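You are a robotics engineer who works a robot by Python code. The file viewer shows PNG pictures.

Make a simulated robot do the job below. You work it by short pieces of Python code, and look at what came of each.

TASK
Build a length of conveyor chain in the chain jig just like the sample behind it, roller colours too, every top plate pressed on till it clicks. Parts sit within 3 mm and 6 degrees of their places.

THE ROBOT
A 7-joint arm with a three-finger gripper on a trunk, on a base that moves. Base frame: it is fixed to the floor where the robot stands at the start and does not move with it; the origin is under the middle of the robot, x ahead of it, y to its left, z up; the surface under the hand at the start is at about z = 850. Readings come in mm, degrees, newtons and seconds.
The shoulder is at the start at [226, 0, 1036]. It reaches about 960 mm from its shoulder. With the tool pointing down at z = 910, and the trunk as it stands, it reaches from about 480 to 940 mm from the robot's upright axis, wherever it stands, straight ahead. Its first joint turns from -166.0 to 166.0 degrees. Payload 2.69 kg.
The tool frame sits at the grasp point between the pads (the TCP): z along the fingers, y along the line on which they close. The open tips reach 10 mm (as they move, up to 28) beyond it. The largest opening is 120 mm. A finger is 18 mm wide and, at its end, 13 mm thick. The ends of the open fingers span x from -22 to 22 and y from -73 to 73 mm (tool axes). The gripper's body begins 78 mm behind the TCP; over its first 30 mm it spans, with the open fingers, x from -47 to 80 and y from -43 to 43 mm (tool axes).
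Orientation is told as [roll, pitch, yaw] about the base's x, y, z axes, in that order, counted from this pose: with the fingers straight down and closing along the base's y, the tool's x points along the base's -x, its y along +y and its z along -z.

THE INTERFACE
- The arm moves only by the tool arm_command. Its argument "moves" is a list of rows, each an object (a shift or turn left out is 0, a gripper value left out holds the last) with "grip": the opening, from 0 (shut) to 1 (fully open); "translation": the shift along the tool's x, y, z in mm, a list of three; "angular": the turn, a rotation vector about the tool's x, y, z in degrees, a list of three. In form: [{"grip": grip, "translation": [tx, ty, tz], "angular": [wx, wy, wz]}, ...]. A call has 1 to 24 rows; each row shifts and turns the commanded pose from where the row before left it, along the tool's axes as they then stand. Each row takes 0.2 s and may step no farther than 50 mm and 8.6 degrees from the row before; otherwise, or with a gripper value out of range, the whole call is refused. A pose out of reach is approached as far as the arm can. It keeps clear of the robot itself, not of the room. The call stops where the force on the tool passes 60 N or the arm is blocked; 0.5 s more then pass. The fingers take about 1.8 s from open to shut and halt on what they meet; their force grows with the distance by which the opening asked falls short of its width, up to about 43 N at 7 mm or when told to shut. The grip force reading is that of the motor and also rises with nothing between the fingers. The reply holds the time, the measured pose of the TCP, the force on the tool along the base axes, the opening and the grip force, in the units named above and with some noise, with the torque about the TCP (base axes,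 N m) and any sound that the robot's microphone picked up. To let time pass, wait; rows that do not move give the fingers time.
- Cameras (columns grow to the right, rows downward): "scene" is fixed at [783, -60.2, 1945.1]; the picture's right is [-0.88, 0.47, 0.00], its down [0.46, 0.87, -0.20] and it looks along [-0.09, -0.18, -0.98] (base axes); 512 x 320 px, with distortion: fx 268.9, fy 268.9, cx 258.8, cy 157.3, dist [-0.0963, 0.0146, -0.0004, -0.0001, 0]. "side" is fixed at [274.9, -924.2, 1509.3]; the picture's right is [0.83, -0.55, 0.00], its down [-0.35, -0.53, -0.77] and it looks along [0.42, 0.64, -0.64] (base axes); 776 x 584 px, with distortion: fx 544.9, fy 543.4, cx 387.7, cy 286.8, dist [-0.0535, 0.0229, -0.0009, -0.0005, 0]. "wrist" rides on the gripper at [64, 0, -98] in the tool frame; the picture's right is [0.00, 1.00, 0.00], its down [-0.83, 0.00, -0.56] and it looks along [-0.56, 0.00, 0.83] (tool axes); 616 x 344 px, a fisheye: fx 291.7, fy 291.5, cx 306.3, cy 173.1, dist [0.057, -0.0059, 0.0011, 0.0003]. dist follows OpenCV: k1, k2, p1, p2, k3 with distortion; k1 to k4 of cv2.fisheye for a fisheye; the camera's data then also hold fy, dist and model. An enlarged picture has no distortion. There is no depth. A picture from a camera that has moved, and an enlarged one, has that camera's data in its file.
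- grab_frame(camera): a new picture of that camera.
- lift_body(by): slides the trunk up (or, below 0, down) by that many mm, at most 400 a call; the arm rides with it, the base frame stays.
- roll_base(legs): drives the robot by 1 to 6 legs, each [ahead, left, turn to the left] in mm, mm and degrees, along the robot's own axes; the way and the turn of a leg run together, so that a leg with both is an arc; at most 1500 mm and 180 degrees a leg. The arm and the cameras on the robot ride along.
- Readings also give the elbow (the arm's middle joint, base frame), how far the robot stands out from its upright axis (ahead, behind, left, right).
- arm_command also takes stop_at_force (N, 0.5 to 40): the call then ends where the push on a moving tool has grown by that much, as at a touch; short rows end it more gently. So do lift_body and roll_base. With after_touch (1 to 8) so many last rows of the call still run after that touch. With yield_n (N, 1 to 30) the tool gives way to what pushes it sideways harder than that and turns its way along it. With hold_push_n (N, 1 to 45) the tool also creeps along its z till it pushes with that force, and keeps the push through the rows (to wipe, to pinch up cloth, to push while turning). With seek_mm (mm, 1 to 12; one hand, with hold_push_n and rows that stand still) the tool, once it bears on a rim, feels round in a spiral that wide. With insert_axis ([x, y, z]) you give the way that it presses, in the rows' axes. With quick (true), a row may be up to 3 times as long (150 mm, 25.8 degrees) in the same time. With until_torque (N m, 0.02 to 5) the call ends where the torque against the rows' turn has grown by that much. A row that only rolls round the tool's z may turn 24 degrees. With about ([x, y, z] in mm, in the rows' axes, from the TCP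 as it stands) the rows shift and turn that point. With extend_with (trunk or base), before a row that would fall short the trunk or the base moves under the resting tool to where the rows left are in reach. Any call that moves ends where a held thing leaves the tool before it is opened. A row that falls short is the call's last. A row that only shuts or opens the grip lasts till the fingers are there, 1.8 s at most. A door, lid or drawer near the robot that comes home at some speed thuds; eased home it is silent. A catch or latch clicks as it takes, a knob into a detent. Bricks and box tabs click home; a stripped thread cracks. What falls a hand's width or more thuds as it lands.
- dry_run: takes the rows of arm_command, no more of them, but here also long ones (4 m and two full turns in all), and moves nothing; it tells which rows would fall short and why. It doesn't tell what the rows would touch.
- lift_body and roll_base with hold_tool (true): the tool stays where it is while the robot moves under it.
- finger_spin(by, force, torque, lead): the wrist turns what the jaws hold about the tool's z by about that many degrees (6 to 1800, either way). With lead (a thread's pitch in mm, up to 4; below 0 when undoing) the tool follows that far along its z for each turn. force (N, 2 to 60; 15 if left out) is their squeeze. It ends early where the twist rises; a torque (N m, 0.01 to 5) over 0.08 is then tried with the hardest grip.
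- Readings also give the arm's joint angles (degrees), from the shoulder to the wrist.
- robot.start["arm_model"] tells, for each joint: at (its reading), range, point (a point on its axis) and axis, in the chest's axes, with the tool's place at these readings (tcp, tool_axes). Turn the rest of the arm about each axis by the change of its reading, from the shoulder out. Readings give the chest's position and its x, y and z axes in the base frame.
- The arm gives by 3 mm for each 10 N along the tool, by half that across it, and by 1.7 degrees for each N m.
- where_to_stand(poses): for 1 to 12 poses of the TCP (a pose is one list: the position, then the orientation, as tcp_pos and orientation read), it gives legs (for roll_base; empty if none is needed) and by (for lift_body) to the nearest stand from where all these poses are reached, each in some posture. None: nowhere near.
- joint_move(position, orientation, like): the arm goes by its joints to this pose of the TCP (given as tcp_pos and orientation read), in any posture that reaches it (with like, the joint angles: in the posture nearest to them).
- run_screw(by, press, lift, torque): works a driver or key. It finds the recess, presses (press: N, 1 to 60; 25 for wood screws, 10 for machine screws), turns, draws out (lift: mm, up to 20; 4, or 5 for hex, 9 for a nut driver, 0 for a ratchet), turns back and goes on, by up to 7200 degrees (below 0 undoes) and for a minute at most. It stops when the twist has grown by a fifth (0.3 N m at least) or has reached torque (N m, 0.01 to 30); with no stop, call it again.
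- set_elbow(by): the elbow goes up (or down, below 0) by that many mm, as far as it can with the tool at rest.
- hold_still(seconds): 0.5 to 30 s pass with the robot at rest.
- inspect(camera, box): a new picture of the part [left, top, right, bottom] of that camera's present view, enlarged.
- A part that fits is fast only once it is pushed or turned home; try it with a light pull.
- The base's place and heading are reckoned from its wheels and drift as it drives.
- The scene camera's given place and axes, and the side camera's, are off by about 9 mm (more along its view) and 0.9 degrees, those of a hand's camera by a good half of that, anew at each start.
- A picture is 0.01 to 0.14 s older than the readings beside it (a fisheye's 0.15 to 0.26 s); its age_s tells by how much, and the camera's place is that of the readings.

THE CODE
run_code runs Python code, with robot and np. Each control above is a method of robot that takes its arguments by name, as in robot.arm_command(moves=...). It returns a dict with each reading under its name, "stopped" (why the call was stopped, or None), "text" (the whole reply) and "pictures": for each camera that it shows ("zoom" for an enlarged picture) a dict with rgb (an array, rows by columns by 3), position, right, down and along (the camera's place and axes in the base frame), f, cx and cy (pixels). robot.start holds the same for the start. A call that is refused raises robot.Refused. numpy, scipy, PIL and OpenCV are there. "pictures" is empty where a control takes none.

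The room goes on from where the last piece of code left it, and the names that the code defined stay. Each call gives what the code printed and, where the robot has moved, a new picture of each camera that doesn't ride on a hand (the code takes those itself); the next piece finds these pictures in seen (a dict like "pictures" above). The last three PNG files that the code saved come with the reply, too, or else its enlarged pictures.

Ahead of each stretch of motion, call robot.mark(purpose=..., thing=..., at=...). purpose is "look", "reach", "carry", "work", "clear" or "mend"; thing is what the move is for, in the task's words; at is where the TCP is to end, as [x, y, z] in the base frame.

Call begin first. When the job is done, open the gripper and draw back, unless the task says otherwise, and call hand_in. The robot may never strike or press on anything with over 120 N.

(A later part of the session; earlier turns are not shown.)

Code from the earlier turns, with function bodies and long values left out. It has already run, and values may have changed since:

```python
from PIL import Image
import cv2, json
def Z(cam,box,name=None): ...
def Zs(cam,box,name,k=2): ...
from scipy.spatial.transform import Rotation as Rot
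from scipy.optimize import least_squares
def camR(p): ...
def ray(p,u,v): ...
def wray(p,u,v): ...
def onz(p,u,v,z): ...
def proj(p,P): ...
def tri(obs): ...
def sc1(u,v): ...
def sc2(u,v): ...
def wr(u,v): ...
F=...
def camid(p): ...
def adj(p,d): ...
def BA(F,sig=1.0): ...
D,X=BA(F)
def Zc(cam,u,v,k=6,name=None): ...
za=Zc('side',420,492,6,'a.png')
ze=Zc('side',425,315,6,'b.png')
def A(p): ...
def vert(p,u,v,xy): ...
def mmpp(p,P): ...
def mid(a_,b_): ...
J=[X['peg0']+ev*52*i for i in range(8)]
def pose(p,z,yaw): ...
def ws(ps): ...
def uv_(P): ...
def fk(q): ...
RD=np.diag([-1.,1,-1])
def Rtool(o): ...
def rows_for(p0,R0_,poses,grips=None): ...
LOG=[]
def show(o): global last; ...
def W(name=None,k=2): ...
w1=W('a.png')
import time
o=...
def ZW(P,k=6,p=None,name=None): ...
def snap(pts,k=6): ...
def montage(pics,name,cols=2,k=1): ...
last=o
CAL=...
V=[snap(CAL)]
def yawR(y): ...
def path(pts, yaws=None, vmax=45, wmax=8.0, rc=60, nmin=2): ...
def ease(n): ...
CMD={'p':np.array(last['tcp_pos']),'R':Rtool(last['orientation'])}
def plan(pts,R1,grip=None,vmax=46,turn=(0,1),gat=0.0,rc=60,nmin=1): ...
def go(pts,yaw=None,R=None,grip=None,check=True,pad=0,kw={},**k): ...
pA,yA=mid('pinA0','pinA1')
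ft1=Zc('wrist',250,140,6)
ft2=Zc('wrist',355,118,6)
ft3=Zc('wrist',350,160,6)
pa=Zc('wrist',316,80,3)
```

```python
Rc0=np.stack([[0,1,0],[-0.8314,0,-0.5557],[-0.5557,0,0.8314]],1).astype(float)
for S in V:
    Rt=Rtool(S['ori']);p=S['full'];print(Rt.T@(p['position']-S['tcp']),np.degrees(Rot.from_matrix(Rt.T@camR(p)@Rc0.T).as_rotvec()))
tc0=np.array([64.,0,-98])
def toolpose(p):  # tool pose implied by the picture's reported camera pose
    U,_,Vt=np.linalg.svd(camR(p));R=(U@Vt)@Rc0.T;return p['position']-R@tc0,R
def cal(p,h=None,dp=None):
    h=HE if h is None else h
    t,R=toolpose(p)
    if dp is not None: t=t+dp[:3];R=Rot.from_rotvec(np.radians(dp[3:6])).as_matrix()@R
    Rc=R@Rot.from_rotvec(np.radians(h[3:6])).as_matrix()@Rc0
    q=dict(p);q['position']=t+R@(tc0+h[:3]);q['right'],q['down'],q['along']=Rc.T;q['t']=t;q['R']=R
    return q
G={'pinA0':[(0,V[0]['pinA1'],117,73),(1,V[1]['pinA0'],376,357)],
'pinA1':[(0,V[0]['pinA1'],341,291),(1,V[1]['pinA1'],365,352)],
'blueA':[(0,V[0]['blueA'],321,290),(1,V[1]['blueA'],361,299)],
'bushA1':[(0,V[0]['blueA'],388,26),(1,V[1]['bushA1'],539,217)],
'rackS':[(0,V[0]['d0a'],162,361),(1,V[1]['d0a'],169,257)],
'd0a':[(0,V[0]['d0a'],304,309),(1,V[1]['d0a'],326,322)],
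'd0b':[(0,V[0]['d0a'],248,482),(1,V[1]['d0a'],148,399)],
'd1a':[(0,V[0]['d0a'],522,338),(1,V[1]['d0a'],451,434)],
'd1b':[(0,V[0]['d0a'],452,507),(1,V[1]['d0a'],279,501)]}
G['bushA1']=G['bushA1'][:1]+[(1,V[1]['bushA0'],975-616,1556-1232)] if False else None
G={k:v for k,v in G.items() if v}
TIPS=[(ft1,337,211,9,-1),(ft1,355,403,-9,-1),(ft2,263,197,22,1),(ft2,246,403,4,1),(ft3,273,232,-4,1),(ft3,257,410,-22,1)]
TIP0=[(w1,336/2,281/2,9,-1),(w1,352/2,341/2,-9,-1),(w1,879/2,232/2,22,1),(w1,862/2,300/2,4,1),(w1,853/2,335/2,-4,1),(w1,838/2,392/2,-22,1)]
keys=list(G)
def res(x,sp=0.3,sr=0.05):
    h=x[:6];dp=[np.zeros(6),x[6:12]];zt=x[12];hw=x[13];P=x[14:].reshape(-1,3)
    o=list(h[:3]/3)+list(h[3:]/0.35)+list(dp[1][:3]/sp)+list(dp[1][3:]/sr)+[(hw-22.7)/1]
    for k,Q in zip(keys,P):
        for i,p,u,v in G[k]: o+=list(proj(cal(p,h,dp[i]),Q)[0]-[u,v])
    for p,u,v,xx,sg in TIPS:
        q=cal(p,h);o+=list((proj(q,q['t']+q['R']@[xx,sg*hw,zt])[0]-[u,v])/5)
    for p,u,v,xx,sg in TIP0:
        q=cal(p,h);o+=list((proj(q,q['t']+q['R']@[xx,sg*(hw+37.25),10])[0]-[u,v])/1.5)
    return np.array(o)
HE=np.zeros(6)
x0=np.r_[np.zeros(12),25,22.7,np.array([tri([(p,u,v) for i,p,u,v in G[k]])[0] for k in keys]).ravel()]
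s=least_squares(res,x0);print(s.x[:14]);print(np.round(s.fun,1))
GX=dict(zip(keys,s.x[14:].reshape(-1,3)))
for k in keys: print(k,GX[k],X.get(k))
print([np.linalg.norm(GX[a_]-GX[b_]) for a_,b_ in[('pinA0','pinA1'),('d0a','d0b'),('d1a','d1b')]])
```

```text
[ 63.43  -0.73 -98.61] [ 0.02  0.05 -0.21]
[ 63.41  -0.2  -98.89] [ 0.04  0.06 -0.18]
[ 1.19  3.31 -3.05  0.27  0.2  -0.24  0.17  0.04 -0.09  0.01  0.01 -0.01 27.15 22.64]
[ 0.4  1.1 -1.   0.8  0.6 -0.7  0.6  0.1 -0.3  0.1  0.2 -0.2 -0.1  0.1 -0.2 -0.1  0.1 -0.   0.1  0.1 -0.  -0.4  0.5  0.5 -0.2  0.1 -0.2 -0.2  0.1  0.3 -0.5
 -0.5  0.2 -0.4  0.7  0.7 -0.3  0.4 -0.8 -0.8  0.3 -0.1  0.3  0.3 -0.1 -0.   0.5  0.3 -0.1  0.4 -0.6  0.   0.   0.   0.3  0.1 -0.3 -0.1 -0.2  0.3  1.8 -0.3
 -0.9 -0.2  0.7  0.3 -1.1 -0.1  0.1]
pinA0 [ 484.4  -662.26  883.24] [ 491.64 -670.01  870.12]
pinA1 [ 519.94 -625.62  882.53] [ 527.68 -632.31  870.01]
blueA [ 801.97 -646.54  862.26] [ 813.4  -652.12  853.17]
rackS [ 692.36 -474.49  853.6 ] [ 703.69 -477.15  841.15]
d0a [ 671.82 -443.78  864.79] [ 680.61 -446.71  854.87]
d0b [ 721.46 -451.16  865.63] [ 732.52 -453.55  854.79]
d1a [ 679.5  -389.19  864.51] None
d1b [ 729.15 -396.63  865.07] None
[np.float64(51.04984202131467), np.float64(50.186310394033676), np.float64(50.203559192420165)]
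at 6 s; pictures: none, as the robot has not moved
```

```python
OBS={}
for k,ob in F.items():
    OBS[k]=[(camid(p) if camid(p)!='wrist' else 'w_start',p,u,v,(1.0 if camid(p)!='wrist' else 0.6)) for p,u,v in ob]
for k,ob in G.items():
    OBS.setdefault(k,[]).extend([('v%d'%i,p,u,v,1.0) for i,p,u,v in ob])
OBS['screwA'].append(('v0',V[0]['screwA'],928-616,310,1.));OBS['screwB'].append(('v0',V[0]['screwA'],880-616,512,1.));OBS['peg0'].append(('v0',V[0]['screwA'],1091-616,457,1.))
OBS['bushA1'].append(('v0',V[0]['blueA'],388,26,1.));OBS['pinB0'].append(('v0',V[0]['blueA'],601,227,1.))
OBS['bushA1'].append(('v1',V[1]['bushA0'],975-616,1556-1232,1.5))
OBS['d1a'].append(('side',ze,343,353,1.));OBS['d1b'].append(('side',ze,494,301,1.))
OBS['d0a'].append(('side',ze,434,476,1.));OBS['d0b'].append(('side',ze,591,420,1.))
OBS['pinA0'].append(('side',za,380,345,1.5));OBS['pinA1'].append(('side',za,412,136,1.5))
PAIRS=[('pinA0','pinA1'),('pinB0','pinB1'),('pinC0','pinC1'),('bushA0','bushA1'),('bushC0','bushC1'),('bushD0','bushD1'),('d0a','d0b'),('d1a','d1b'),('y3a','y3b'),('s1','s2'),('s5','s6')]
LEVEL=[['pinA0','pinA1','pinB0','pinB1','pinC0','pinC1'],['bushA0','bushA1','bushC0','bushC1','bushD0','bushD1'],['d0a','d0b','d1a','d1b','y3a','y3b'],['blueA','blueB','w1','w2','w3','w4','w5'],['screwA','screwB','screwC','screwD'],['s1','s2','s5','s6']]
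def JBA(views,Xi,verbose=True):
    keys=list(OBS);nv=len(views)
    def unpack(x): return x[:6],x[6:12],x[12:18],dict(zip(views,x[21:21+6*nv].reshape(-1,6))),x[18],x[19],x[20],dict(zip(keys,x[21+6*nv:].reshape(-1,3)))
    def camq(n,p,h,ds,dd,dv): return adj(p,ds) if n=='scene' else adj(p,dd) if n=='side' else cal(p,h,dv[n])
    def res(x):
        h,ds,dd,dv,zt,hw,pit,P=unpack(x)
        o=list(h[:3]/3)+list(h[3:]/0.35)+list(ds[:3]/8)+list(ds[3:]/.6)+list(dd[:3]/8)+list(dd[3:]/.6)+[(hw-22.7)/1]
        for n in views: o+=list(dv[n]/([3,3,.5,.1,.1,.4] if n=='w_start' else [.3,.3,.3,.05,.05,.05]))
        for a_,b_ in PAIRS: o.append((np.linalg.norm(P[a_]-P[b_])-pit)/0.1)
        o.append((np.linalg.norm(P['s0']-P['s7'])-7*pit)/0.3)
        for g in LEVEL: z=np.array([P[k][2] for k in g]);o+=list((z-z.mean())/0.15)
        for p,u,v,xx,sg in TIPS:
            q=cal(p,h);o+=list((proj(q,q['t']+q['R']@[xx,sg*hw,zt])[0]-[u,v])/5)
        for p,u,v,xx,sg in TIP0:
            q=cal(p,h);o+=list((proj(q,q['t']+q['R']@[xx,sg*(hw+37.25),10])[0]-[u,v])/1.5)
        cache={}
        for k in keys:
            for n,p,u,v,sg in OBS[k]:
                if id(p) not in cache: cache[id(p)]=camq(n,p,h,ds,dd,dv)
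                o+=list((proj(cache[id(p)],P[k])[0]-[u,v])/sg)
        return np.array(o)
    x0=np.r_[np.zeros(18),27,22.7,50.5,np.zeros(6*nv),np.array([Xi[k] for k in keys]).ravel()]
    s=least_squares(res,x0,loss='soft_l1',f_scale=2,max_nfev=25,x_scale='jac')
    h,ds,dd,dv,zt,hw,pit,P=unpack(s.x)
    sd_=np.sqrt(np.diag(np.linalg.pinv(s.jac.T@s.jac)))
    print('HE',h,'+-',sd_[:6],'\nscene',ds,'side',dd,'\ntip',zt,hw,'pitch',pit,'+-',sd_[20],dv,'cost',s.cost,len(s.fun))
    if verbose:
        for k in keys:
            e=[(n,np.round(proj(camq(n,p,h,ds,dd,dv),P[k])[0]-[u,v],1).tolist()) for n,p,u,v,sg in OBS[k]]
            print(k,P[k],[x for x in e if max(map(abs,x[1]))>1.2])
    return h,ds,dd,dv,pit,P
t0=time.time()
Xi={k:GX.get(k,X.get(k,0)+np.array([-9,5,11])) for k in OBS}
HE,D['scene'],D['side'],DV,PITCH,XP=JBA(['w_start','v0','v1'],Xi);print(time.time()-t0)
```

```text
HE [ 0.14  0.64 -0.49 -0.05 -0.01 -0.34] +- [0.6  0.69 0.97 0.14 0.12 0.19] 
scene [ -9.     2.66 -11.79   0.14   0.46  -1.23] side [-4.69 -1.2   0.11  0.06  0.1   0.1 ] 
tip 26.74993021566686 20.82722346675931 pitch 50.74859665039731 +- 0.23187076045198038 {'w_start': array([ 1.42,  0.86,  1.96,  0.14, -0.35,  0.04]), 'v0': array([-0.41,  0.05,  0.19,  0.  ,  0.04,  0.04]), 'v1': array([-0.08,  0.14,  0.25, -0.01, -0.05, -0.03])} cost 1104.8214121923415 330
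screwA [ 533.2  -474.67  862.19] [('side', [-2.5, 5.9])]
screwB [ 573.08 -479.74  862.13] [('side', [-1.8, 5.1])]
screwC [596.23 -47.17 862.06] [('scene', [-2.8, -1.3]), ('side', [-0.8, -3.0])]
screwD [635.39 -52.57 862.08] [('scene', [-2.3, -1.1]), ('side', [-0.6, -2.9])]
peg0 [ 558.38 -441.21  881.27] [('side', [-2.3, 1.9]), ('v0', [0.5, 2.8])]
blueA [ 801.21 -645.63  863.  ] [('scene', [3.1, 0.9]), ('side', [2.9, 7.8]), ('v1', [0.2, 3.0])]
blueB [612.63  13.2  863.06] [('scene', [-2.8, -1.0]), ('side', [0.2, -7.2])]
w1 [584.24 149.81 863.15] [('scene', [0.8, -1.5]), ('w_start', [1.7, 0.5])]
w2 [705.14 123.96 863.08] [('scene', [-2.0, -2.4]), ('side', [-1.5, -5.6]), ('w_start', [-0.7, 1.6])]
w3 [817.77 177.45 863.09] [('side', [-0.2, -8.8]), ('w_start', [0.2, 1.9])]
w4 [835.94  53.5  863.11] [('side', [0.4, -7.9])]
w5 [ 821.74 -156.61  863.1 ] [('side', [0.9, -3.5])]
pinA0 [ 486.36 -662.22  882.93] [('side', [-1.2, 9.5]), ('side', [-2.9, 21.5])]
pinA1 [ 521.56 -625.77  882.8 ] [('side', [-0.8, 8.3]), ('v1', [0.3, 1.3]), ('side', [-2.4, 17.6])]
bushA0 [ 659.52 -607.14  872.48] [('side', [-2.1, 4.5])]
bushA1 [ 709.2  -617.2   872.28] [('scene', [1.9, 0.2]), ('side', [1.4, 7.0]), ('v1', [-195.7, 108.7])]
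bushD0 [928.21 142.28 872.37] [('side', [-0.4, -9.2])]
bushD1 [962.26 104.44 872.37] [('side', [0.6, -8.5])]
pinC0 [1078.05  -95.28  882.68] [('scene', [-11.9, 5.2]), ('side', [23.6, -12.7])]
pinC1 [1067.51 -144.87  882.74] [('scene', [2.0, -1.6]), ('side', [0.5, -4.2])]
bushC0 [1055.25 -550.51  872.31] [('scene', [2.2, 2.3]), ('side', [11.2, -6.4])]
bushC1 [1066.59 -501.04  872.33] [('scene', [2.3, 1.5]), ('side', [9.1, -5.7])]
pinB0 [ 764.13 -563.87  882.7 ] [('scene', [1.8, 0.9]), ('side', [0.7, 1.3]), ('v0', [9.6, 3.6])]
pinB1 [ 790.15 -520.26  882.71] [('side', [4.2, -0.2]), ('w_start', [0.3, 1.8])]
s0 [ 854.61 -480.67  927.26] [('scene', [2.5, 1.1])]
s7 [ 909.33 -129.66  924.19] [('scene', [-1.6, -2.3]), ('side', [6.2, 0.7])]
s1 [ 863.09 -429.36  933.83] [('scene', [1.7, 0.8]), ('side', [0.8, -4.1])]
s2 [ 870.29 -379.11  933.82] [('scene', [1.7, -0.0]), ('side', [0.8, -4.7])]
s6 [ 900.73 -175.03  933.83] [('side', [0.1, -7.8])]
s5 [ 894.71 -225.47  933.8 ] [('side', [1.6, -9.0])]
rackS [ 693.25 -474.88  853.77] [('scene', [1.2, -1.9]), ('side', [-1.0, 4.1])]
d0a [ 672.02 -444.64  865.48] [('scene', [0.5, -1.5]), ('side', [-0.6, 5.1]), ('v0', [0.5, -1.9]), ('side', [-2.2, 10.7])]
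d0b [ 722.21 -451.63  865.69] [('scene', [1.7, -1.5]), ('side', [-0.3, 4.4]), ('side', [-1.1, 10.0])]
y3a [ 723.07 -112.99  865.36] [('scene', [-1.6, 0.0]), ('side', [0.8, -4.1])]
y3b [ 773.36 -119.87  865.36] [('side', [0.4, -3.4])]
d1a [ 679.63 -390.22  865.39] [('v0', [0.9, -1.9]), ('side', [-3.8, 9.2])]
d1b [ 729.79 -397.33  865.47] [('side', [-1.4, 9.6])]
19.11151099205017
at 6 s; pictures: none, as the robot has not moved
```

```python
def proj(p,P):
    P=np.atleast_2d(P); c=(P-p['position'])@camR(p);x=c[:,0]/c[:,2];y=c[:,1]/c[:,2]
    if p.get('dist') is not None:
        k=p['dist'];r2=x*x+y*y
        if p['model']=='fisheye':
            r=np.sqrt(r2)+1e-12;th=np.arctan2(np.hypot(c[:,0],c[:,1]),c[:,2]);t2=th*th
            s=th*(1+t2*(k[0]+t2*(k[1]+t2*(k[2]+t2*k[3]))))/(np.hypot(c[:,0],c[:,1])+1e-12);x,y=c[:,0]*s,c[:,1]*s
        else:
            s=1+r2*(k[0]+r2*(k[1]+r2*k[4]));x,y=x*s+2*k[2]*x*y+k[3]*(r2+2*x*x),y*s+k[2]*(r2+2*y*y)+2*k[3]*x*y
        return np.stack([p['f']*x+p['cx'],p['fy']*y+p['cy']],1)
    return np.stack([p['f']*x+p['cx'],p['f']*y+p['cy']],1)
OBS['bushA0'].append(OBS['bushA1'].pop())
_ls=least_squares
def least_squares(f,x0,**k):
    if k.get('max_nfev')==25:
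        def jac(x):
            f0=f(x);return np.stack([(f(x+1e-4*e)-f0)/1e-4 for e in np.eye(len(x))],1)
        x=x0.copy()
        for it in range(6):
            f0=f(x);Jm=jac(x);wt=np.ones(len(f0)) if it<3 else (1+(f0/2)**2)**-0.25
            x=x-np.linalg.lstsq(Jm*wt[:,None],f0*wt,rcond=None)[0]
        class S_:pass
        s=S_();s.x=x;s.fun=f(x);s.jac=Jm;s.cost=0.5*s.fun@s.fun;return s
    return _ls(f,x0,**k)
HE,D['scene'],D['side'],DV,PITCH,XP=JBA(['w_start','v0','v1'],XP)
```

```text
HE [ 1.86  2.86 -2.77  0.08 -0.08 -0.24] +- [0.47 0.35 0.73 0.09 0.08 0.15] 
scene [ -7.39  -4.27 -21.97   0.3    0.74  -1.14] side [-11.2   -6.25  11.25  -0.1    0.27   0.03] 
tip 27.16624180481989 22.64316345678421 pitch 50.990186725170865 +- 0.18076001519961296 {'w_start': array([ 1.49,  2.69,  0.79,  0.03, -0.22, -0.18]), 'v0': array([-0.38, -0.03, -0.06,  0.01,  0.02,  0.01]), 'v1': array([ 0.39,  0.02, -0.17, -0.02, -0.  , -0.01])} cost 52.43545559273986 330
screwA [ 532.31 -472.85  862.23] []
screwB [ 572.22 -478.13  862.22] []
screwC [591.52 -47.91 862.22] []
screwD [630.84 -53.54 862.23] []
peg0 [ 557.63 -438.8   878.88] []
blueA [ 802.6  -645.94  862.67] []
blueB [606.85  11.74 862.68] []
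w1 [584.06 144.79 862.67] []
w2 [700.96 122.76 862.68] []
w3 [811.66 172.42 862.67] []
w4 [830.33  49.49 862.69] []
w5 [ 818.81 -157.55  862.71] []
pinA0 [ 484.89 -661.7   881.96] [('side', [0.3, -1.6]), ('side', [-0.4, 2.7])]
pinA1 [ 520.42 -625.06  881.97] [('side', [-0.2, 2.0])]
bushA0 [ 659.66 -608.08  871.73] []
bushA1 [ 709.87 -616.98  871.71] []
bushD0 [922.27 136.88 871.71] []
bushD1 [956.44  99.04 871.73] []
pinC0 [1053.41  -97.83  881.94] []
pinC1 [1065.1  -147.46  881.95] []
bushC0 [1050.38 -553.42  871.71] []
bushC1 [1062.41 -503.86  871.72] []
pinB0 [ 763.95 -565.57  881.98] []
pinB1 [ 788.48 -520.87  881.92] []
s0 [ 854.43 -481.94  927.1 ] []
s7 [ 903.74 -128.43  926.99] []
s1 [ 862.   -431.3   932.44] []
s2 [ 868.92 -380.78  932.41] []
s6 [ 896.74 -179.13  932.42] []
s5 [ 889.49 -229.6   932.4 ] []
rackS [ 693.3  -473.57  854.03] []
d0a [ 672.07 -443.29  866.11] [('w_start', [0.6, 1.6])]
d0b [ 722.59 -450.19  866.15] [('v0', [-0.0, 1.4])]
y3a [ 717.76 -115.66  866.11] []
y3b [ 768.27 -122.7   866.13] []
d1a [ 679.7  -388.82  866.15] []
d1b [ 730.2  -395.63  866.11] [('v0', [0.4, 1.4])]
at 6 s; pictures: none, as the robot has not moved
```

```python
def TP():
    t,R=toolpose(W());return t,R
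def eul(R): return Rot.from_matrix(R@RD).as_euler('xyz',degrees=True)
t,R=TP();print('cam-implied',t,eul(R),'cmd',CMD['p'],eul(CMD['R']))
CAL={k:XP[k] for k in['pinA0','pinA1','blueA','bushA0','rackS','d0a','pinB0','screwA']}
pA=(XP['pinA0']+XP['pinA1'])/2
robot.mark(purpose='reach',thing='first pin plate',at=[502.7,-643.4,918])
go([[pA[0],pA[1],918]],yaw=45.9,grip=36)
t,R=TP();print('cam-implied',t,eul(R),'cmd',CMD['p'],eul(CMD['R']))
V.append(snap(CAL));W('a.png')
montage([V[2][k] for k in['pinA0','pinA1']],'b.png')
```

```text
cam-implied [ 509.   -652.4   989.62] [ 0.06  0.16 46.38] cmd [ 509.66 -651.16  990.  ] [ 0.    0.   46.29]
t 7.3 tcp [499.7, -643.9, 917.4] ori [0.0, 0.0, 45.7] F [0.0, -0.1, 0.5] T [-0.04, -0.01, 0.02] open 36.3 gf 0.1 stop None
    joint angles: [24.5, 107.5, 87.3, 100.7, 72.2, 89.3, 8.3] | joints allow a turn about the tool's z of: [160.0, -180.0]
    rows 2 meas-cmd [-2.95 -0.52 -0.6 ] cam in tool [ 65.41   0.3  -98.2 ]
cam-implied [ 498.27 -644.23  917.71] [ 0.06 -0.1  46.05] cmd [ 502.65 -643.38  918.  ] [ 0.   0.  45.9]
at 7 s; pictures: scene, side, a.png, b.png
```

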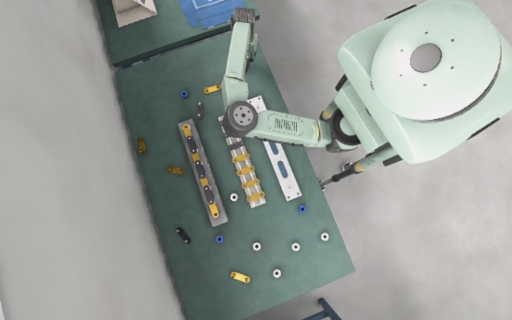

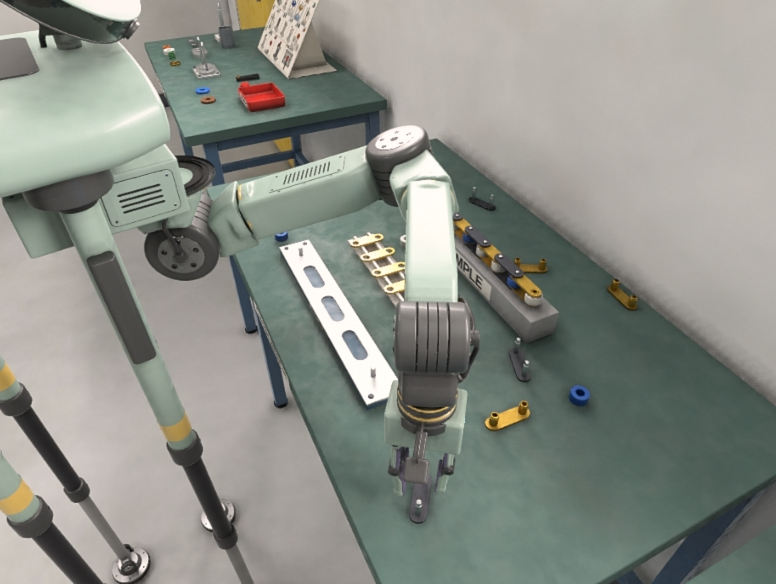

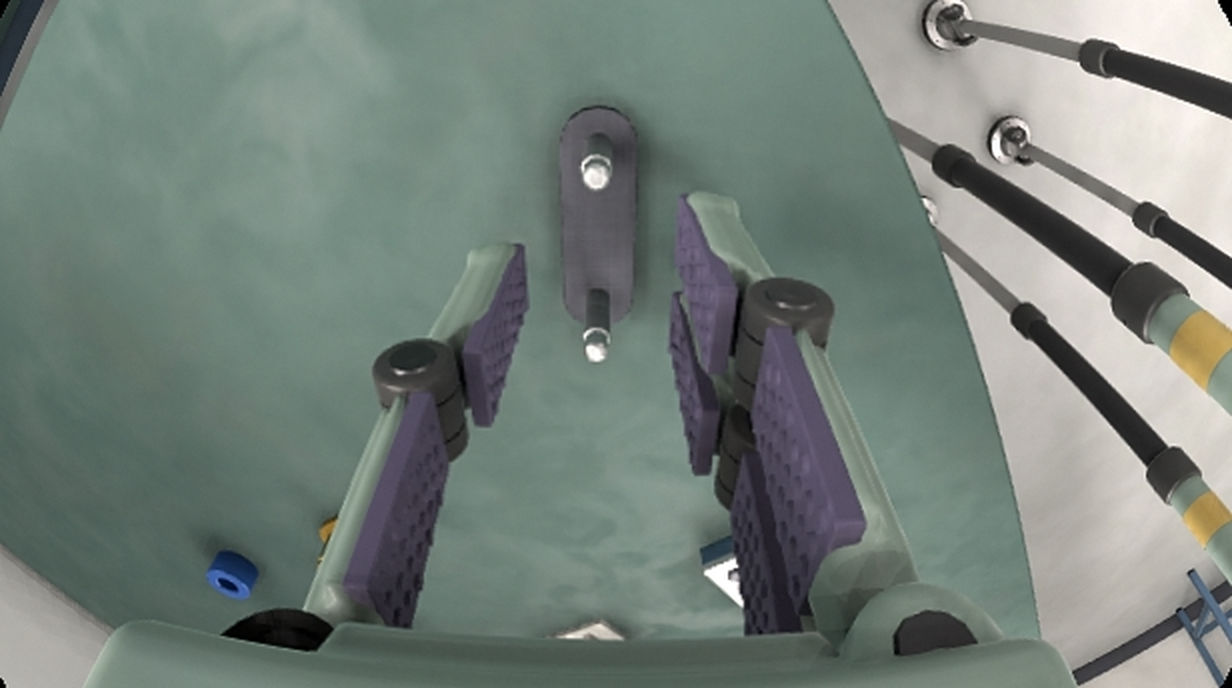

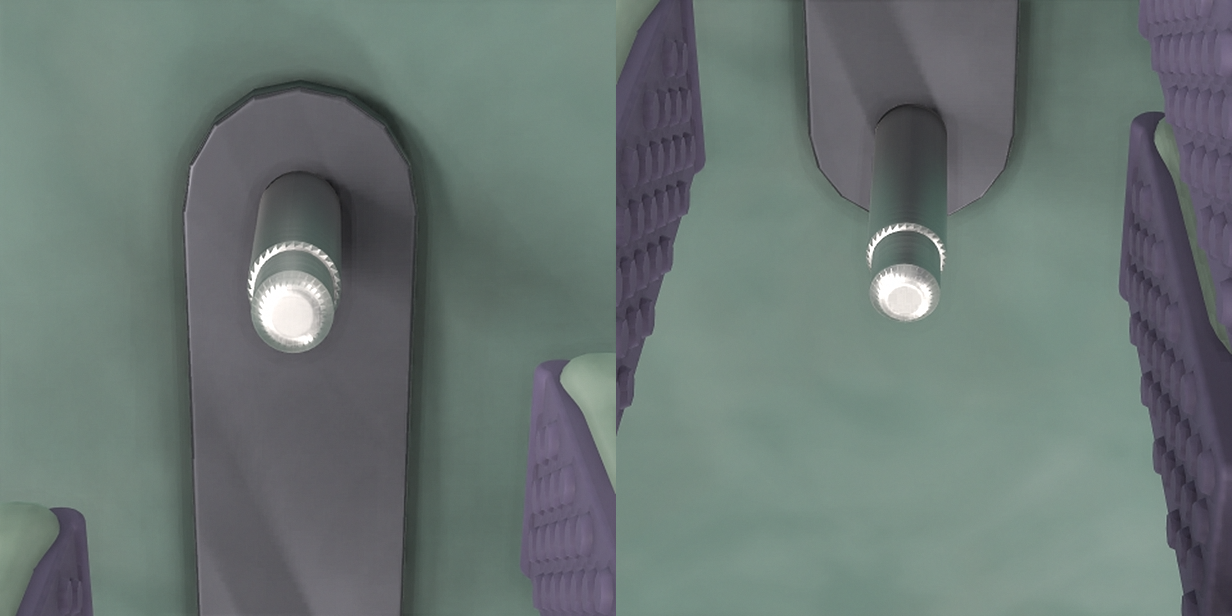

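```python
for k,u,v in[('pinA0',292,317),('pinA1',288,298)]:
    print(k,onz(cal(V[2][k]),u,v,XP[k][2])-XP[k])
for l in LOG: print(l['time'],l['tcp_pos'],l['chest position'],l['chest axes'],l['robot x, y, heading'],l['elbow'],np.array(l['chest position'])+np.array(l['chest axes']).T@fk(np.array(l['joint angles']))[0])
o=show(robot.hold_still(seconds=0.5));t,R=TP();print('cam-implied',t,eul(R),o['chest position'])
v2b=snap(CAL)
montage([v2b[k] for k in['pinA0','pinA1']],'b.png')
```

```text
pinA0 [-1.58  0.39  0.  ]
pinA1 [-1.26  0.13  0.  ]
2.1 [561.5, -549.2, 1114.3] [285.7, -155.2, 1036.3] [[1.0, -0.006, -0.0002], [0.006, 1.0, 0.0002], [0.0002, -0.0002, 1.0]] [160.1, -156.3, -0.3] [692.2, -247.2, 1204.2] [ 559.44 -549.69 1115.09]
6.4 [508.6, -652.7, 988.8] [285.9, -156.5, 1035.4] [[1.0, -0.006, 0.0], [0.006, 1.0, 0.0], [0.0, 0.0, 1.0]] [160.5, -156.7, -0.3] [671.1, -330.1, 1176.4] [ 508.12 -652.56  989.4 ]
7.3 [499.7, -643.9, 917.4] [286.0, -156.5, 1035.4] [[1.0, -0.006, -0.0001], [0.006, 1.0, 0.0001], [0.0001, -0.0001, 1.0]] [160.5, -156.7, -0.3] [685.3, -330.9, 1144.9] [ 498.2  -644.48  916.24]
t 7.8 tcp [499.7, -643.8, 917.8] ori [0.0, 0.0, 45.6] F [-0.6, 0.6, 0.5] T [-0.02, 0.02, 0.01] open 36.3 gf 0.0 stop None
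    mean force: [-0.31, 0.15, 0.22] | joint angles: [24.5, 107.5, 87.3, 100.7, 72.2, 89.3, 8.4]
cam-implied [ 498.3  -644.21  917.99] [ 0.06 -0.08 45.97] [285.9, -156.4, 1035.4]
at 8 s; pictures: scene, side, b.png
```

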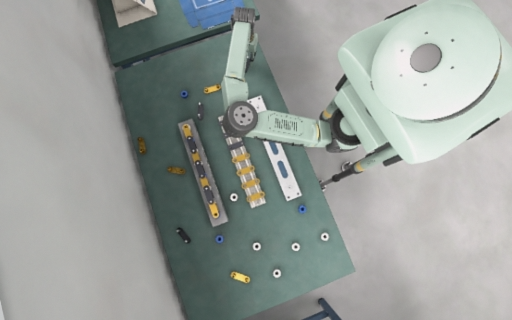

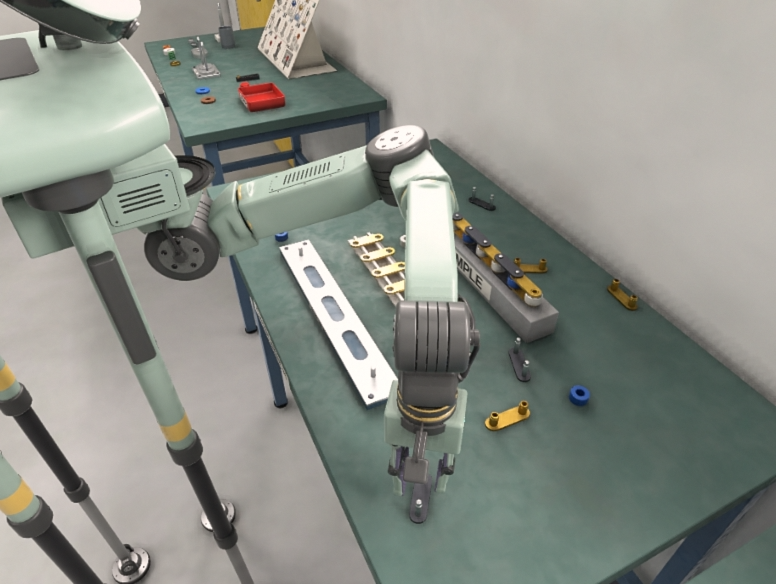

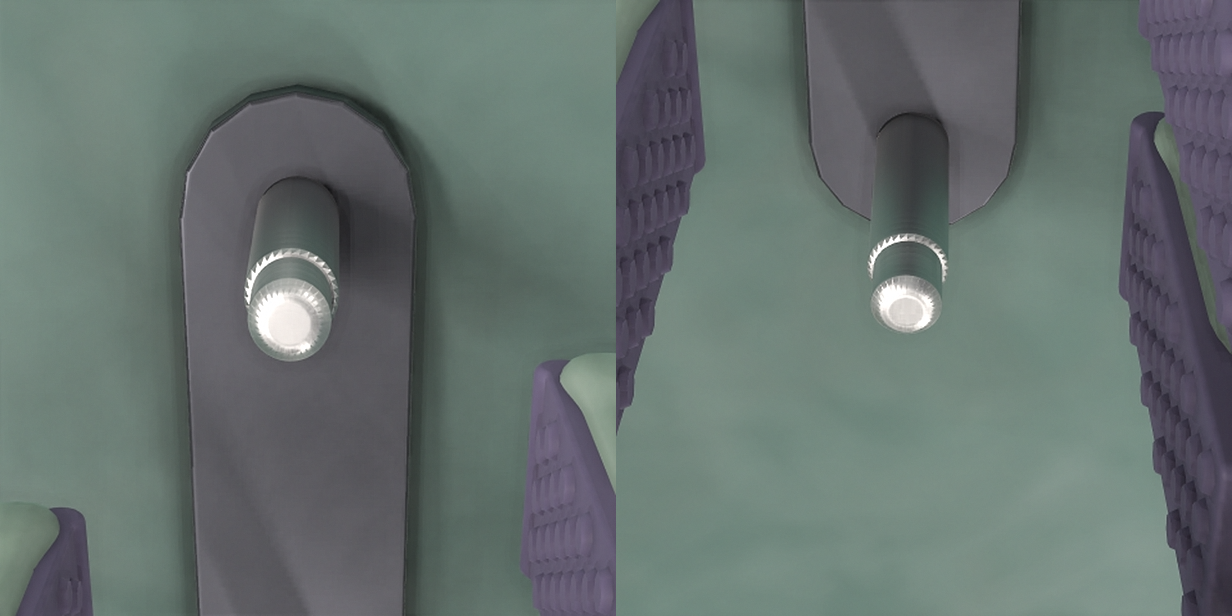

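```python
from scipy.ndimage import map_coordinates,gaussian_filter
def stadium(hp,r,step=1.2,nseg=8):
    a_=np.linspace(-np.pi/2,np.pi/2,nseg+1)
    vs=np.r_[np.c_[hp+r*np.cos(a_),r*np.sin(a_)],np.c_[-hp-r*np.cos(a_),-r*np.sin(a_)]]
    P=[];T=[]
    for i in range(len(vs)):
        p,q=vs[i],vs[(i+1)%len(vs)];n=30 if i%(nseg+1)==nseg else max(1,24//nseg)
        for t in (np.arange(n)+.5)/n: P.append(p+t*(q-p));T.append((q-p)/np.linalg.norm(q-p))
    return np.array(P),np.array(T)
def curves(M,c):
    # M: list of primitives in the part's frame; c: camera in that frame -> points, tangents, keep
    P=[];T=[];K=[]
    for m in M:
        if m[0] in('plate','pocket'):
            _,x0,hp,r,z0,z1=m[:6];p,t=stadium(hp,r,nseg=m[6] if len(m)>6 else 8);p=p+[x0,0];n=np.c_[t[:,1],-t[:,0]];face=((c[:2]-p)*n).sum(1)
            t3=np.c_[t,np.zeros(len(t))];sep=np.abs(face)/abs(c[2]-z1)*(z1-z0)
            if m[0]=='plate':
                P+=[np.c_[p,np.full(len(p),z1)],np.c_[p,np.full(len(p),z0)]];T+=[t3,t3];K+=[(face<0)|(sep>0.9),face>0]
            else: P+=[np.c_[p,np.full(len(p),z1)]];T+=[t3];K+=[np.ones(len(p),bool)]
        elif m[0]=='circ':
            _,x,y,r,z,side=m;a_=np.arange(36)*np.pi/18;n=np.c_[np.cos(a_),np.sin(a_)];p=[x,y]+r*n
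            d=c[:2]-[x,y];f_=n@d/np.linalg.norm(d)
            P.append(np.c_[p,np.full(36,z)]);T.append(np.c_[-n[:,1],n[:,0],np.zeros(36)]);K.append({'all':f_>-2,'near':f_>0.15,'far':f_<-0.15}[side])
        elif m[0]=='cyl':
            _,x,y,r,z0,z1=m;d=c[:2]-[x,y];L=np.linalg.norm(d);a0=np.arctan2(d[1],d[0]);da=np.arccos(min(r/L,1))
            for s_ in(1,-1):
                a_=a0+s_*da;z=z0+(z1-z0)*(np.arange(8)+.5)/8
                P.append(np.c_[np.full(8,x+r*np.cos(a_)),np.full(8,y+r*np.sin(a_)),z]);T.append(np.tile([0,0,1.],(8,1)));K.append(np.full(8,L/abs(c[2]-z1)*(z1-z0)>1.5))
        elif m[0]=='line':
            a_,b_=np.array(m[1],float),np.array(m[2],float);n=m[3];t=(np.arange(n)+.5)/n
            P.append(a_+t[:,None]*(b_-a_));T.append(np.tile((b_-a_)/np.linalg.norm(b_-a_),(n,1)));K.append(np.ones(n,bool))
    return np.concatenate(P),np.concatenate(T),np.concatenate(K)
def hidden(M,P,c):
    d=c-P;d/=np.linalg.norm(d,axis=1)[:,None];Q=P[:,None]+d[:,None]*np.arange(0.7,60,0.7)[None,:,None];h=np.zeros(len(P),bool)
    for m in M:
        if m[0] in('cyl','solid'):
            _,x,y,r,z0,z1=m;h|=((np.hypot(Q[...,0]-x,Q[...,1]-y)<r-0.12)&(Q[...,2]>z0)&(Q[...,2]<z1-0.05)).any(1)
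        if m[0]=='slab':
            _,x0,hp,r,z0,z1=m;h|=((np.hypot(np.maximum(abs(Q[...,0]-x0)-hp,0),Q[...,1])<r)&(Q[...,2]>z0)&(Q[...,2]<z1)).any(1)
    return h
def fingerhid(q,Pw,op,held=None):
    if op is None or 't' not in q: return np.zeros(len(Pw),bool)
    P=(Pw-q['t'])@q['R'];c=tc0+HE[:3];Q=P[:,None]+(c-P)[:,None]*np.linspace(0,1,260)[None,:,None];x,y,z=Q[...,0],Q[...,1],Q[...,2]
    wd=np.where(z>-5,14,28);xm=np.where(z>-5,0.5,3.5);inn=op/2-0.8
    h=(z<28.3)&(((y>inn)&(y<op/2+wd)&(abs(x)<22+xm))|((y<-inn)&(y>-op/2-wd)&(abs(x)<9+xm)))
    h|=(z<-76)&(x<49)&(abs(y)<45)
    if held is not None:
        hp,r,z0,z1=held;h|=(np.hypot(np.maximum(abs(x)-hp,0),y)<r)&(z>z0)&(z<z1)
    return h.any(1)
def pose_of(x): return np.array(x[:3]),Rot.from_euler('xyz',[x[4],x[5],x[3]],degrees=True).as_matrix()
def efit(model,x0,pics,free,op=None,held=None,wins=(3.0,1.5,0.8,0.5,0.35),name=None,thr=3.5,prior=None,perview=None,quiet=False):
    # x=[x,y,z,yaw,roll,pitch,dims...]; pics are calibrated pictures
    x=np.array(x0,float);free=list(free);ims=[gaussian_filter(q['rgb'].astype(float),(0.9,0.9,0)) for q in pics]
    ops=op if isinstance(op,list) else [op]*len(pics)
    nv=0 if perview is None else max(perview)+1;sh=np.zeros((nv,2))
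    def geo(x,q,i,sh):
        t,R=pose_of(x)
        if nv and perview[i]>=0: t=t+np.r_[sh[perview[i]],0]
        c=R.T@(q['position']-t);M=model(x[6:]);P,T,K=curves(M,c);return M,c,P,t+P@R.T,T@R.T,K
    for wmm in wins:
        data=[]
        for i,(q,im) in enumerate(zip(pics,ims)):
            M,c,P,Pw,Tw,K=geo(x,q,i,sh);K=K&~hidden(M,P,c)&~fingerhid(q,Pw,ops[i],held)
            uv=proj(q,Pw);tt=proj(q,Pw+Tw*0.1)-uv;tt/=np.linalg.norm(tt,axis=1)[:,None]+1e-9;nn=np.c_[-tt[:,1],tt[:,0]]
            ppm=q['f']/np.mean((Pw-q['position'])@q['along']);wp=max(wmm*ppm,2.0);H,W_=im.shape[:2]
            K&=(uv[:,0]>3)&(uv[:,0]<W_-4)&(uv[:,1]>3)&(uv[:,1]<H-4);idx=np.where(K)[0]
            if not len(idx): data.append(None);continue
            s_=np.arange(-wp-1,wp+1.01,0.5);g=0
            for off in(-1.5,0,1.5):
                S_=uv[idx,None]+nn[idx,None]*s_[None,:,None]+tt[idx,None]*off
                g=g+np.stack([map_coordinates(im[...,ch],[S_[...,1],S_[...,0]],order=1,mode='nearest') for ch in range(3)],-1)/3
            g=np.linalg.norm(np.gradient(g,0.5,axis=1),axis=-1);lm=np.zeros_like(g,bool);lm[:,1:-1]=(g[:,1:-1]>=g[:,:-2])&(g[:,1:-1]>=g[:,2:])
            sc_=np.sqrt(g)*lm*(g>thr)*np.exp(-0.5*(s_/(0.8*wp))**2);j=sc_.argmax(1);ok=sc_.max(1)>0;j=np.clip(j,1,len(s_)-2);ar=np.arange(len(idx))
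            den=g[ar,j-1]-2*g[ar,j]+g[ar,j+1];e=s_[j]+0.5*np.clip(0.5*(g[ar,j-1]-g[ar,j+1])/np.where(abs(den)>1e-6,den,1),-1,1)
            data.append((idx[ok],(uv[idx]+nn[idx]*e[:,None])[ok],nn[idx][ok],ppm,len(idx)))
        def rs(z):
            y=x.copy();y[free]=z[:len(free)];s2_=z[len(free):].reshape(-1,2);o=[]
            for i,(q,d) in enumerate(zip(pics,data)):
                if d is None: continue
                Pw=geo(y,q,i,s2_)[3];o.append(((proj(q,Pw[d[0]])-d[1])*d[2]).sum(1)/max(1.0,wmm*d[3]/5))
            o.append(s2_.ravel()/2)
            if prior: o.append(np.array([(y[k]-m_)/s_ for k,(m_,s_) in prior.items()]))
            return np.concatenate(o)
        z=np.r_[x[free],sh.ravel()]
        for it in range(4):
            f0=rs(z);Jm=np.stack([(rs(z+1e-3*e)-f0)/1e-3 for e in np.eye(len(z))],1);wt=1/np.sqrt(1+f0**2) 
            if prior: wt[-len(prior):]=1
            Hm=(Jm*wt[:,None]).T@(Jm*wt[:,None]);z=z-np.linalg.solve(Hm+1e-3*np.eye(len(z)),(Jm*wt[:,None]).T@(f0*wt))
        x[free]=z[:len(free)];sh=z[len(free):].reshape(-1,2)
    f0=rs(z);ntot=sum(d[4] for d in data if d);inl=(abs(f0)<1.5).sum()
    if not quiet: print('  fit',x,'inl %d/%d'%(inl,ntot),'med %.2f'%np.median(abs(f0)),sh.ravel() if nv else '')
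    if name:
        out=[]
        for i,(q,d) in enumerate(zip(pics,data)):
            im=q['rgb'].copy()
            if d is not None:
                uv=proj(q,geo(x,q,i,sh)[3][d[0]]);r_=((uv-d[1])*d[2]).sum(1)
                for (u,v),e in zip(uv,r_): cv2.circle(im,(int(round(u*8)),int(round(v*8))),8,(0,255,0) if abs(e)<1.5 else (255,0,0),-1,cv2.LINE_AA,3)
            out.append(im)
        if isinstance(name,list): name+=out
        else: montage(out,name,cols=2 if len(out)>1 else 1)
    efit.q=inl/max(ntot,1);efit.n=inl
    return x
def m_pin(d):
    hp,r,t,rp,zs,rt,zt,rf,ztop=d;M=[('plate',0,hp,r,0,t)]
    for s_ in(-1,1): M+=[('cyl',s_*hp,0,rp,t,zs),('circ',s_*hp,0,rp,t,'near'),('circ',s_*hp,0,rp,zs,'near'),('solid',s_*hp,0,rt,zs,zt),('circ',s_*hp,0,rt,zt,'all')]
    return M
pics=[cal(v2b['pinA0']),cal(v2b['pinA1']),cal(V[1]['pinA0']),cal(V[1]['pinA1']),cal(V[0]['pinA1']),A(za)]
x=efit(m_pin,[502.6,-643.4,848.5,45.9,0,0,25.45,11.3,3.6,3.8,25.5,3.3,31.5,1.7,33.4],pics,[0,1,2,3,7,8,9,10,11,12],op=[36,36,45,45,120,None],perview=[0,0,-1,-1,1,2],name='a.png',wins=(2,1.2,.8,.5,.35,.35))
```

```text
fit [ 501.85 -643.92  852.29   45.89    0.      0.     25.45   11.17    0.39    3.94   25.19    2.87   30.77    1.7    33.4 ] inl 960/1108 med 0.39 [-0.83  0.58  1.59  0.77  0.23 -0.32]
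at 8 s; pictures: a.png
```

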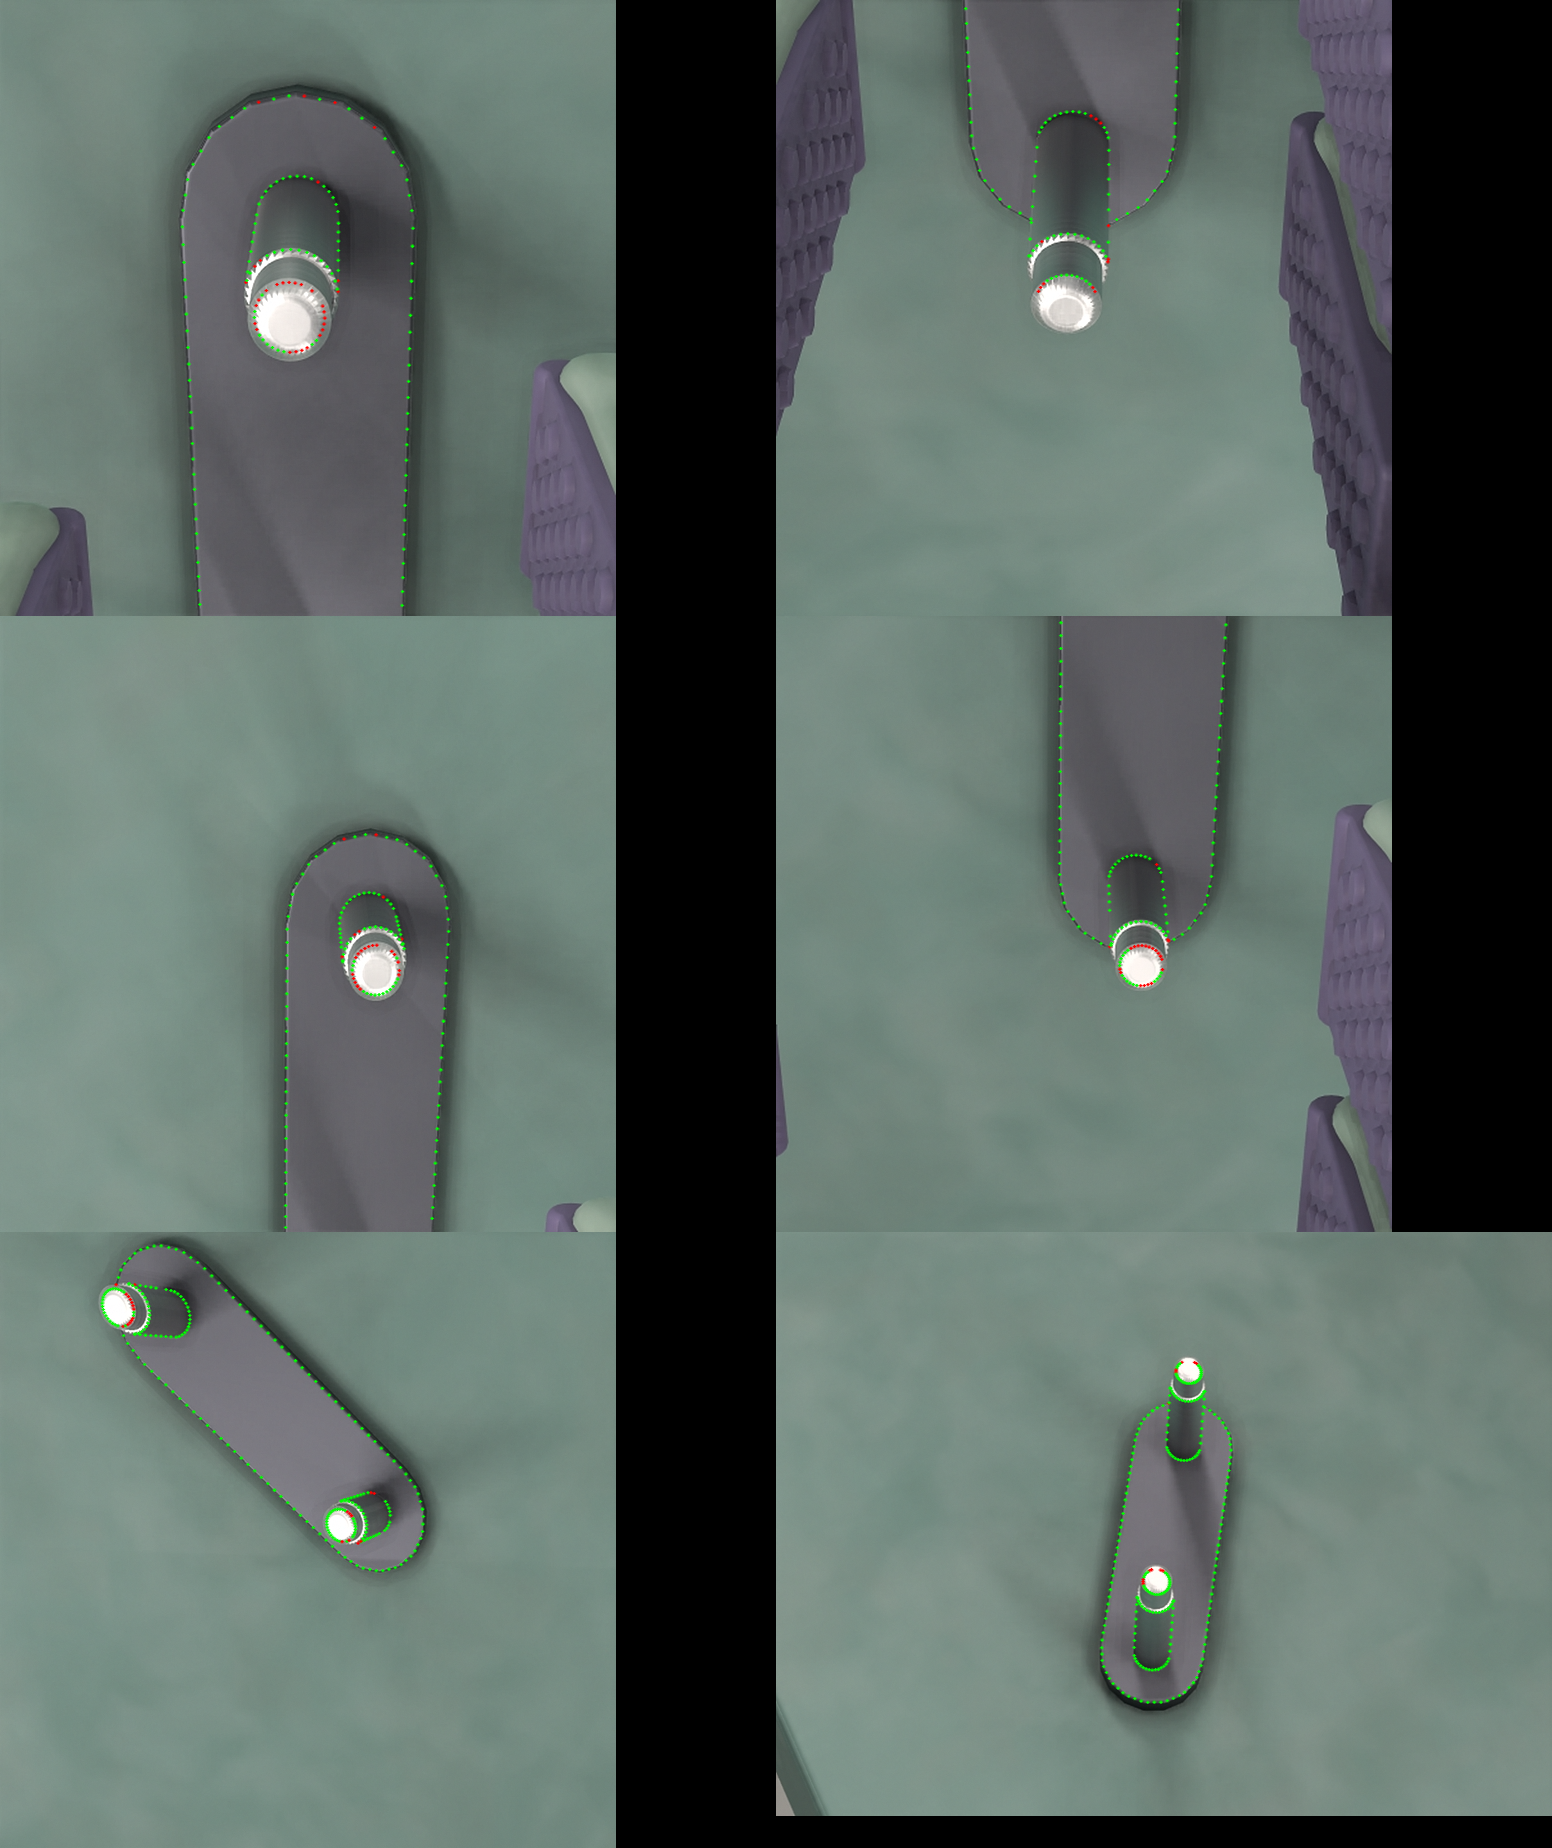

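```python
HP=25.45
def m_pin(d):
    hp,r,rp,zs=d if len(d) else (HP,11.2,3.95,24.8);M=[('pocket',0,hp,r,-4,0)]
    for s_ in(-1,1): M+=[('cyl',s_*hp,0,rp,0,zs),('circ',s_*hp,0,rp,0,'near'),('circ',s_*hp,0,rp,zs,'near'),('solid',s_*hp,0,3.4,zs,zs+5)]
    return M
def ends(x,hp=None,dz=0):
    t,R=pose_of(x);hp=hp or HP;return [t+R@[s_*hp,0,dz] for s_ in(-1,1)]
def shots(pts,k=6):
    p=W();pc=cal(p);out=[]
    for P in pts:
        u,v=proj(pc,np.array(P,float))[0]
        if -20<=u<636 and -20<=v<364: out.append(cal(Zc('wrist',u,v,k)))
    return out
def rel(x):
    t,R=TP();d=R.T@(np.array(x[:3])-t);return d,(x[3]-eul(R)[2]+90)%180-90
x=efit(m_pin,[501,-643.3,852.7,45.9,0,0],[cal(v2b['pinA0']),cal(v2b['pinA1'])],[0,1,2,3],op=36,wins=(1,.5,.35))
print(rel(x))
def step(d,dyaw=0,**k):
    # shift by d (base axes) from where the hand is aimed now
    R1=Rot.from_euler('z',dyaw,degrees=True).as_matrix()@CMD['R']
    return go([CMD['p']+np.array(d,float)],R=R1,**k)
t,R=TP();d=x[:3]+[0,0,-4+28+3.5]-t;print(d)
robot.mark(purpose='reach',thing='first pin plate',at=[float(v) for v in t+d-[0,0,3]])
step(d,dyaw=rel(x)[1],vmax=18,pad=2)
x2=efit(m_pin,x,shots(ends(x,dz=10)),[0,1,2,3],op=36,name='a.png');print(rel(x2))
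```

```text
fit [ 501.   -643.37  852.74   45.89    0.      0.  ] inl 190/208 med 0.34 
(array([-2.39, -1.42, 65.25]), np.float64(-0.07729203585316213))
[  2.7    0.85 -37.75]
t 9.1 tcp [503.4, -643.8, 879.1] ori [0.0, 0.0, 45.6] F [0.9, 0.3, -0.5] T [0.0, -0.02, 0.06] open 36.3 gf 0.0 stop None
    mean force: [0.22, 0.22, -0.34] | joint angles: [24.2, 105.0, 90.4, 102.0, 75.3, 86.6, 8.3] | joints allow a turn about the tool's z of: [160.0, -180.0]
    rows 6 meas-cmd [-1.95 -1.26 -1.15] cam in tool [ 63.87  -1.1  -99.8 ]
  fit [ 501.94 -643.74  851.76   45.86    0.      0.  ] inl 142/149 med 0.33 
(array([ 0.91,  1.47, 29.05]), np.float64(-0.12508106627093696))
at 9 s; pictures: scene, side, a.png
```

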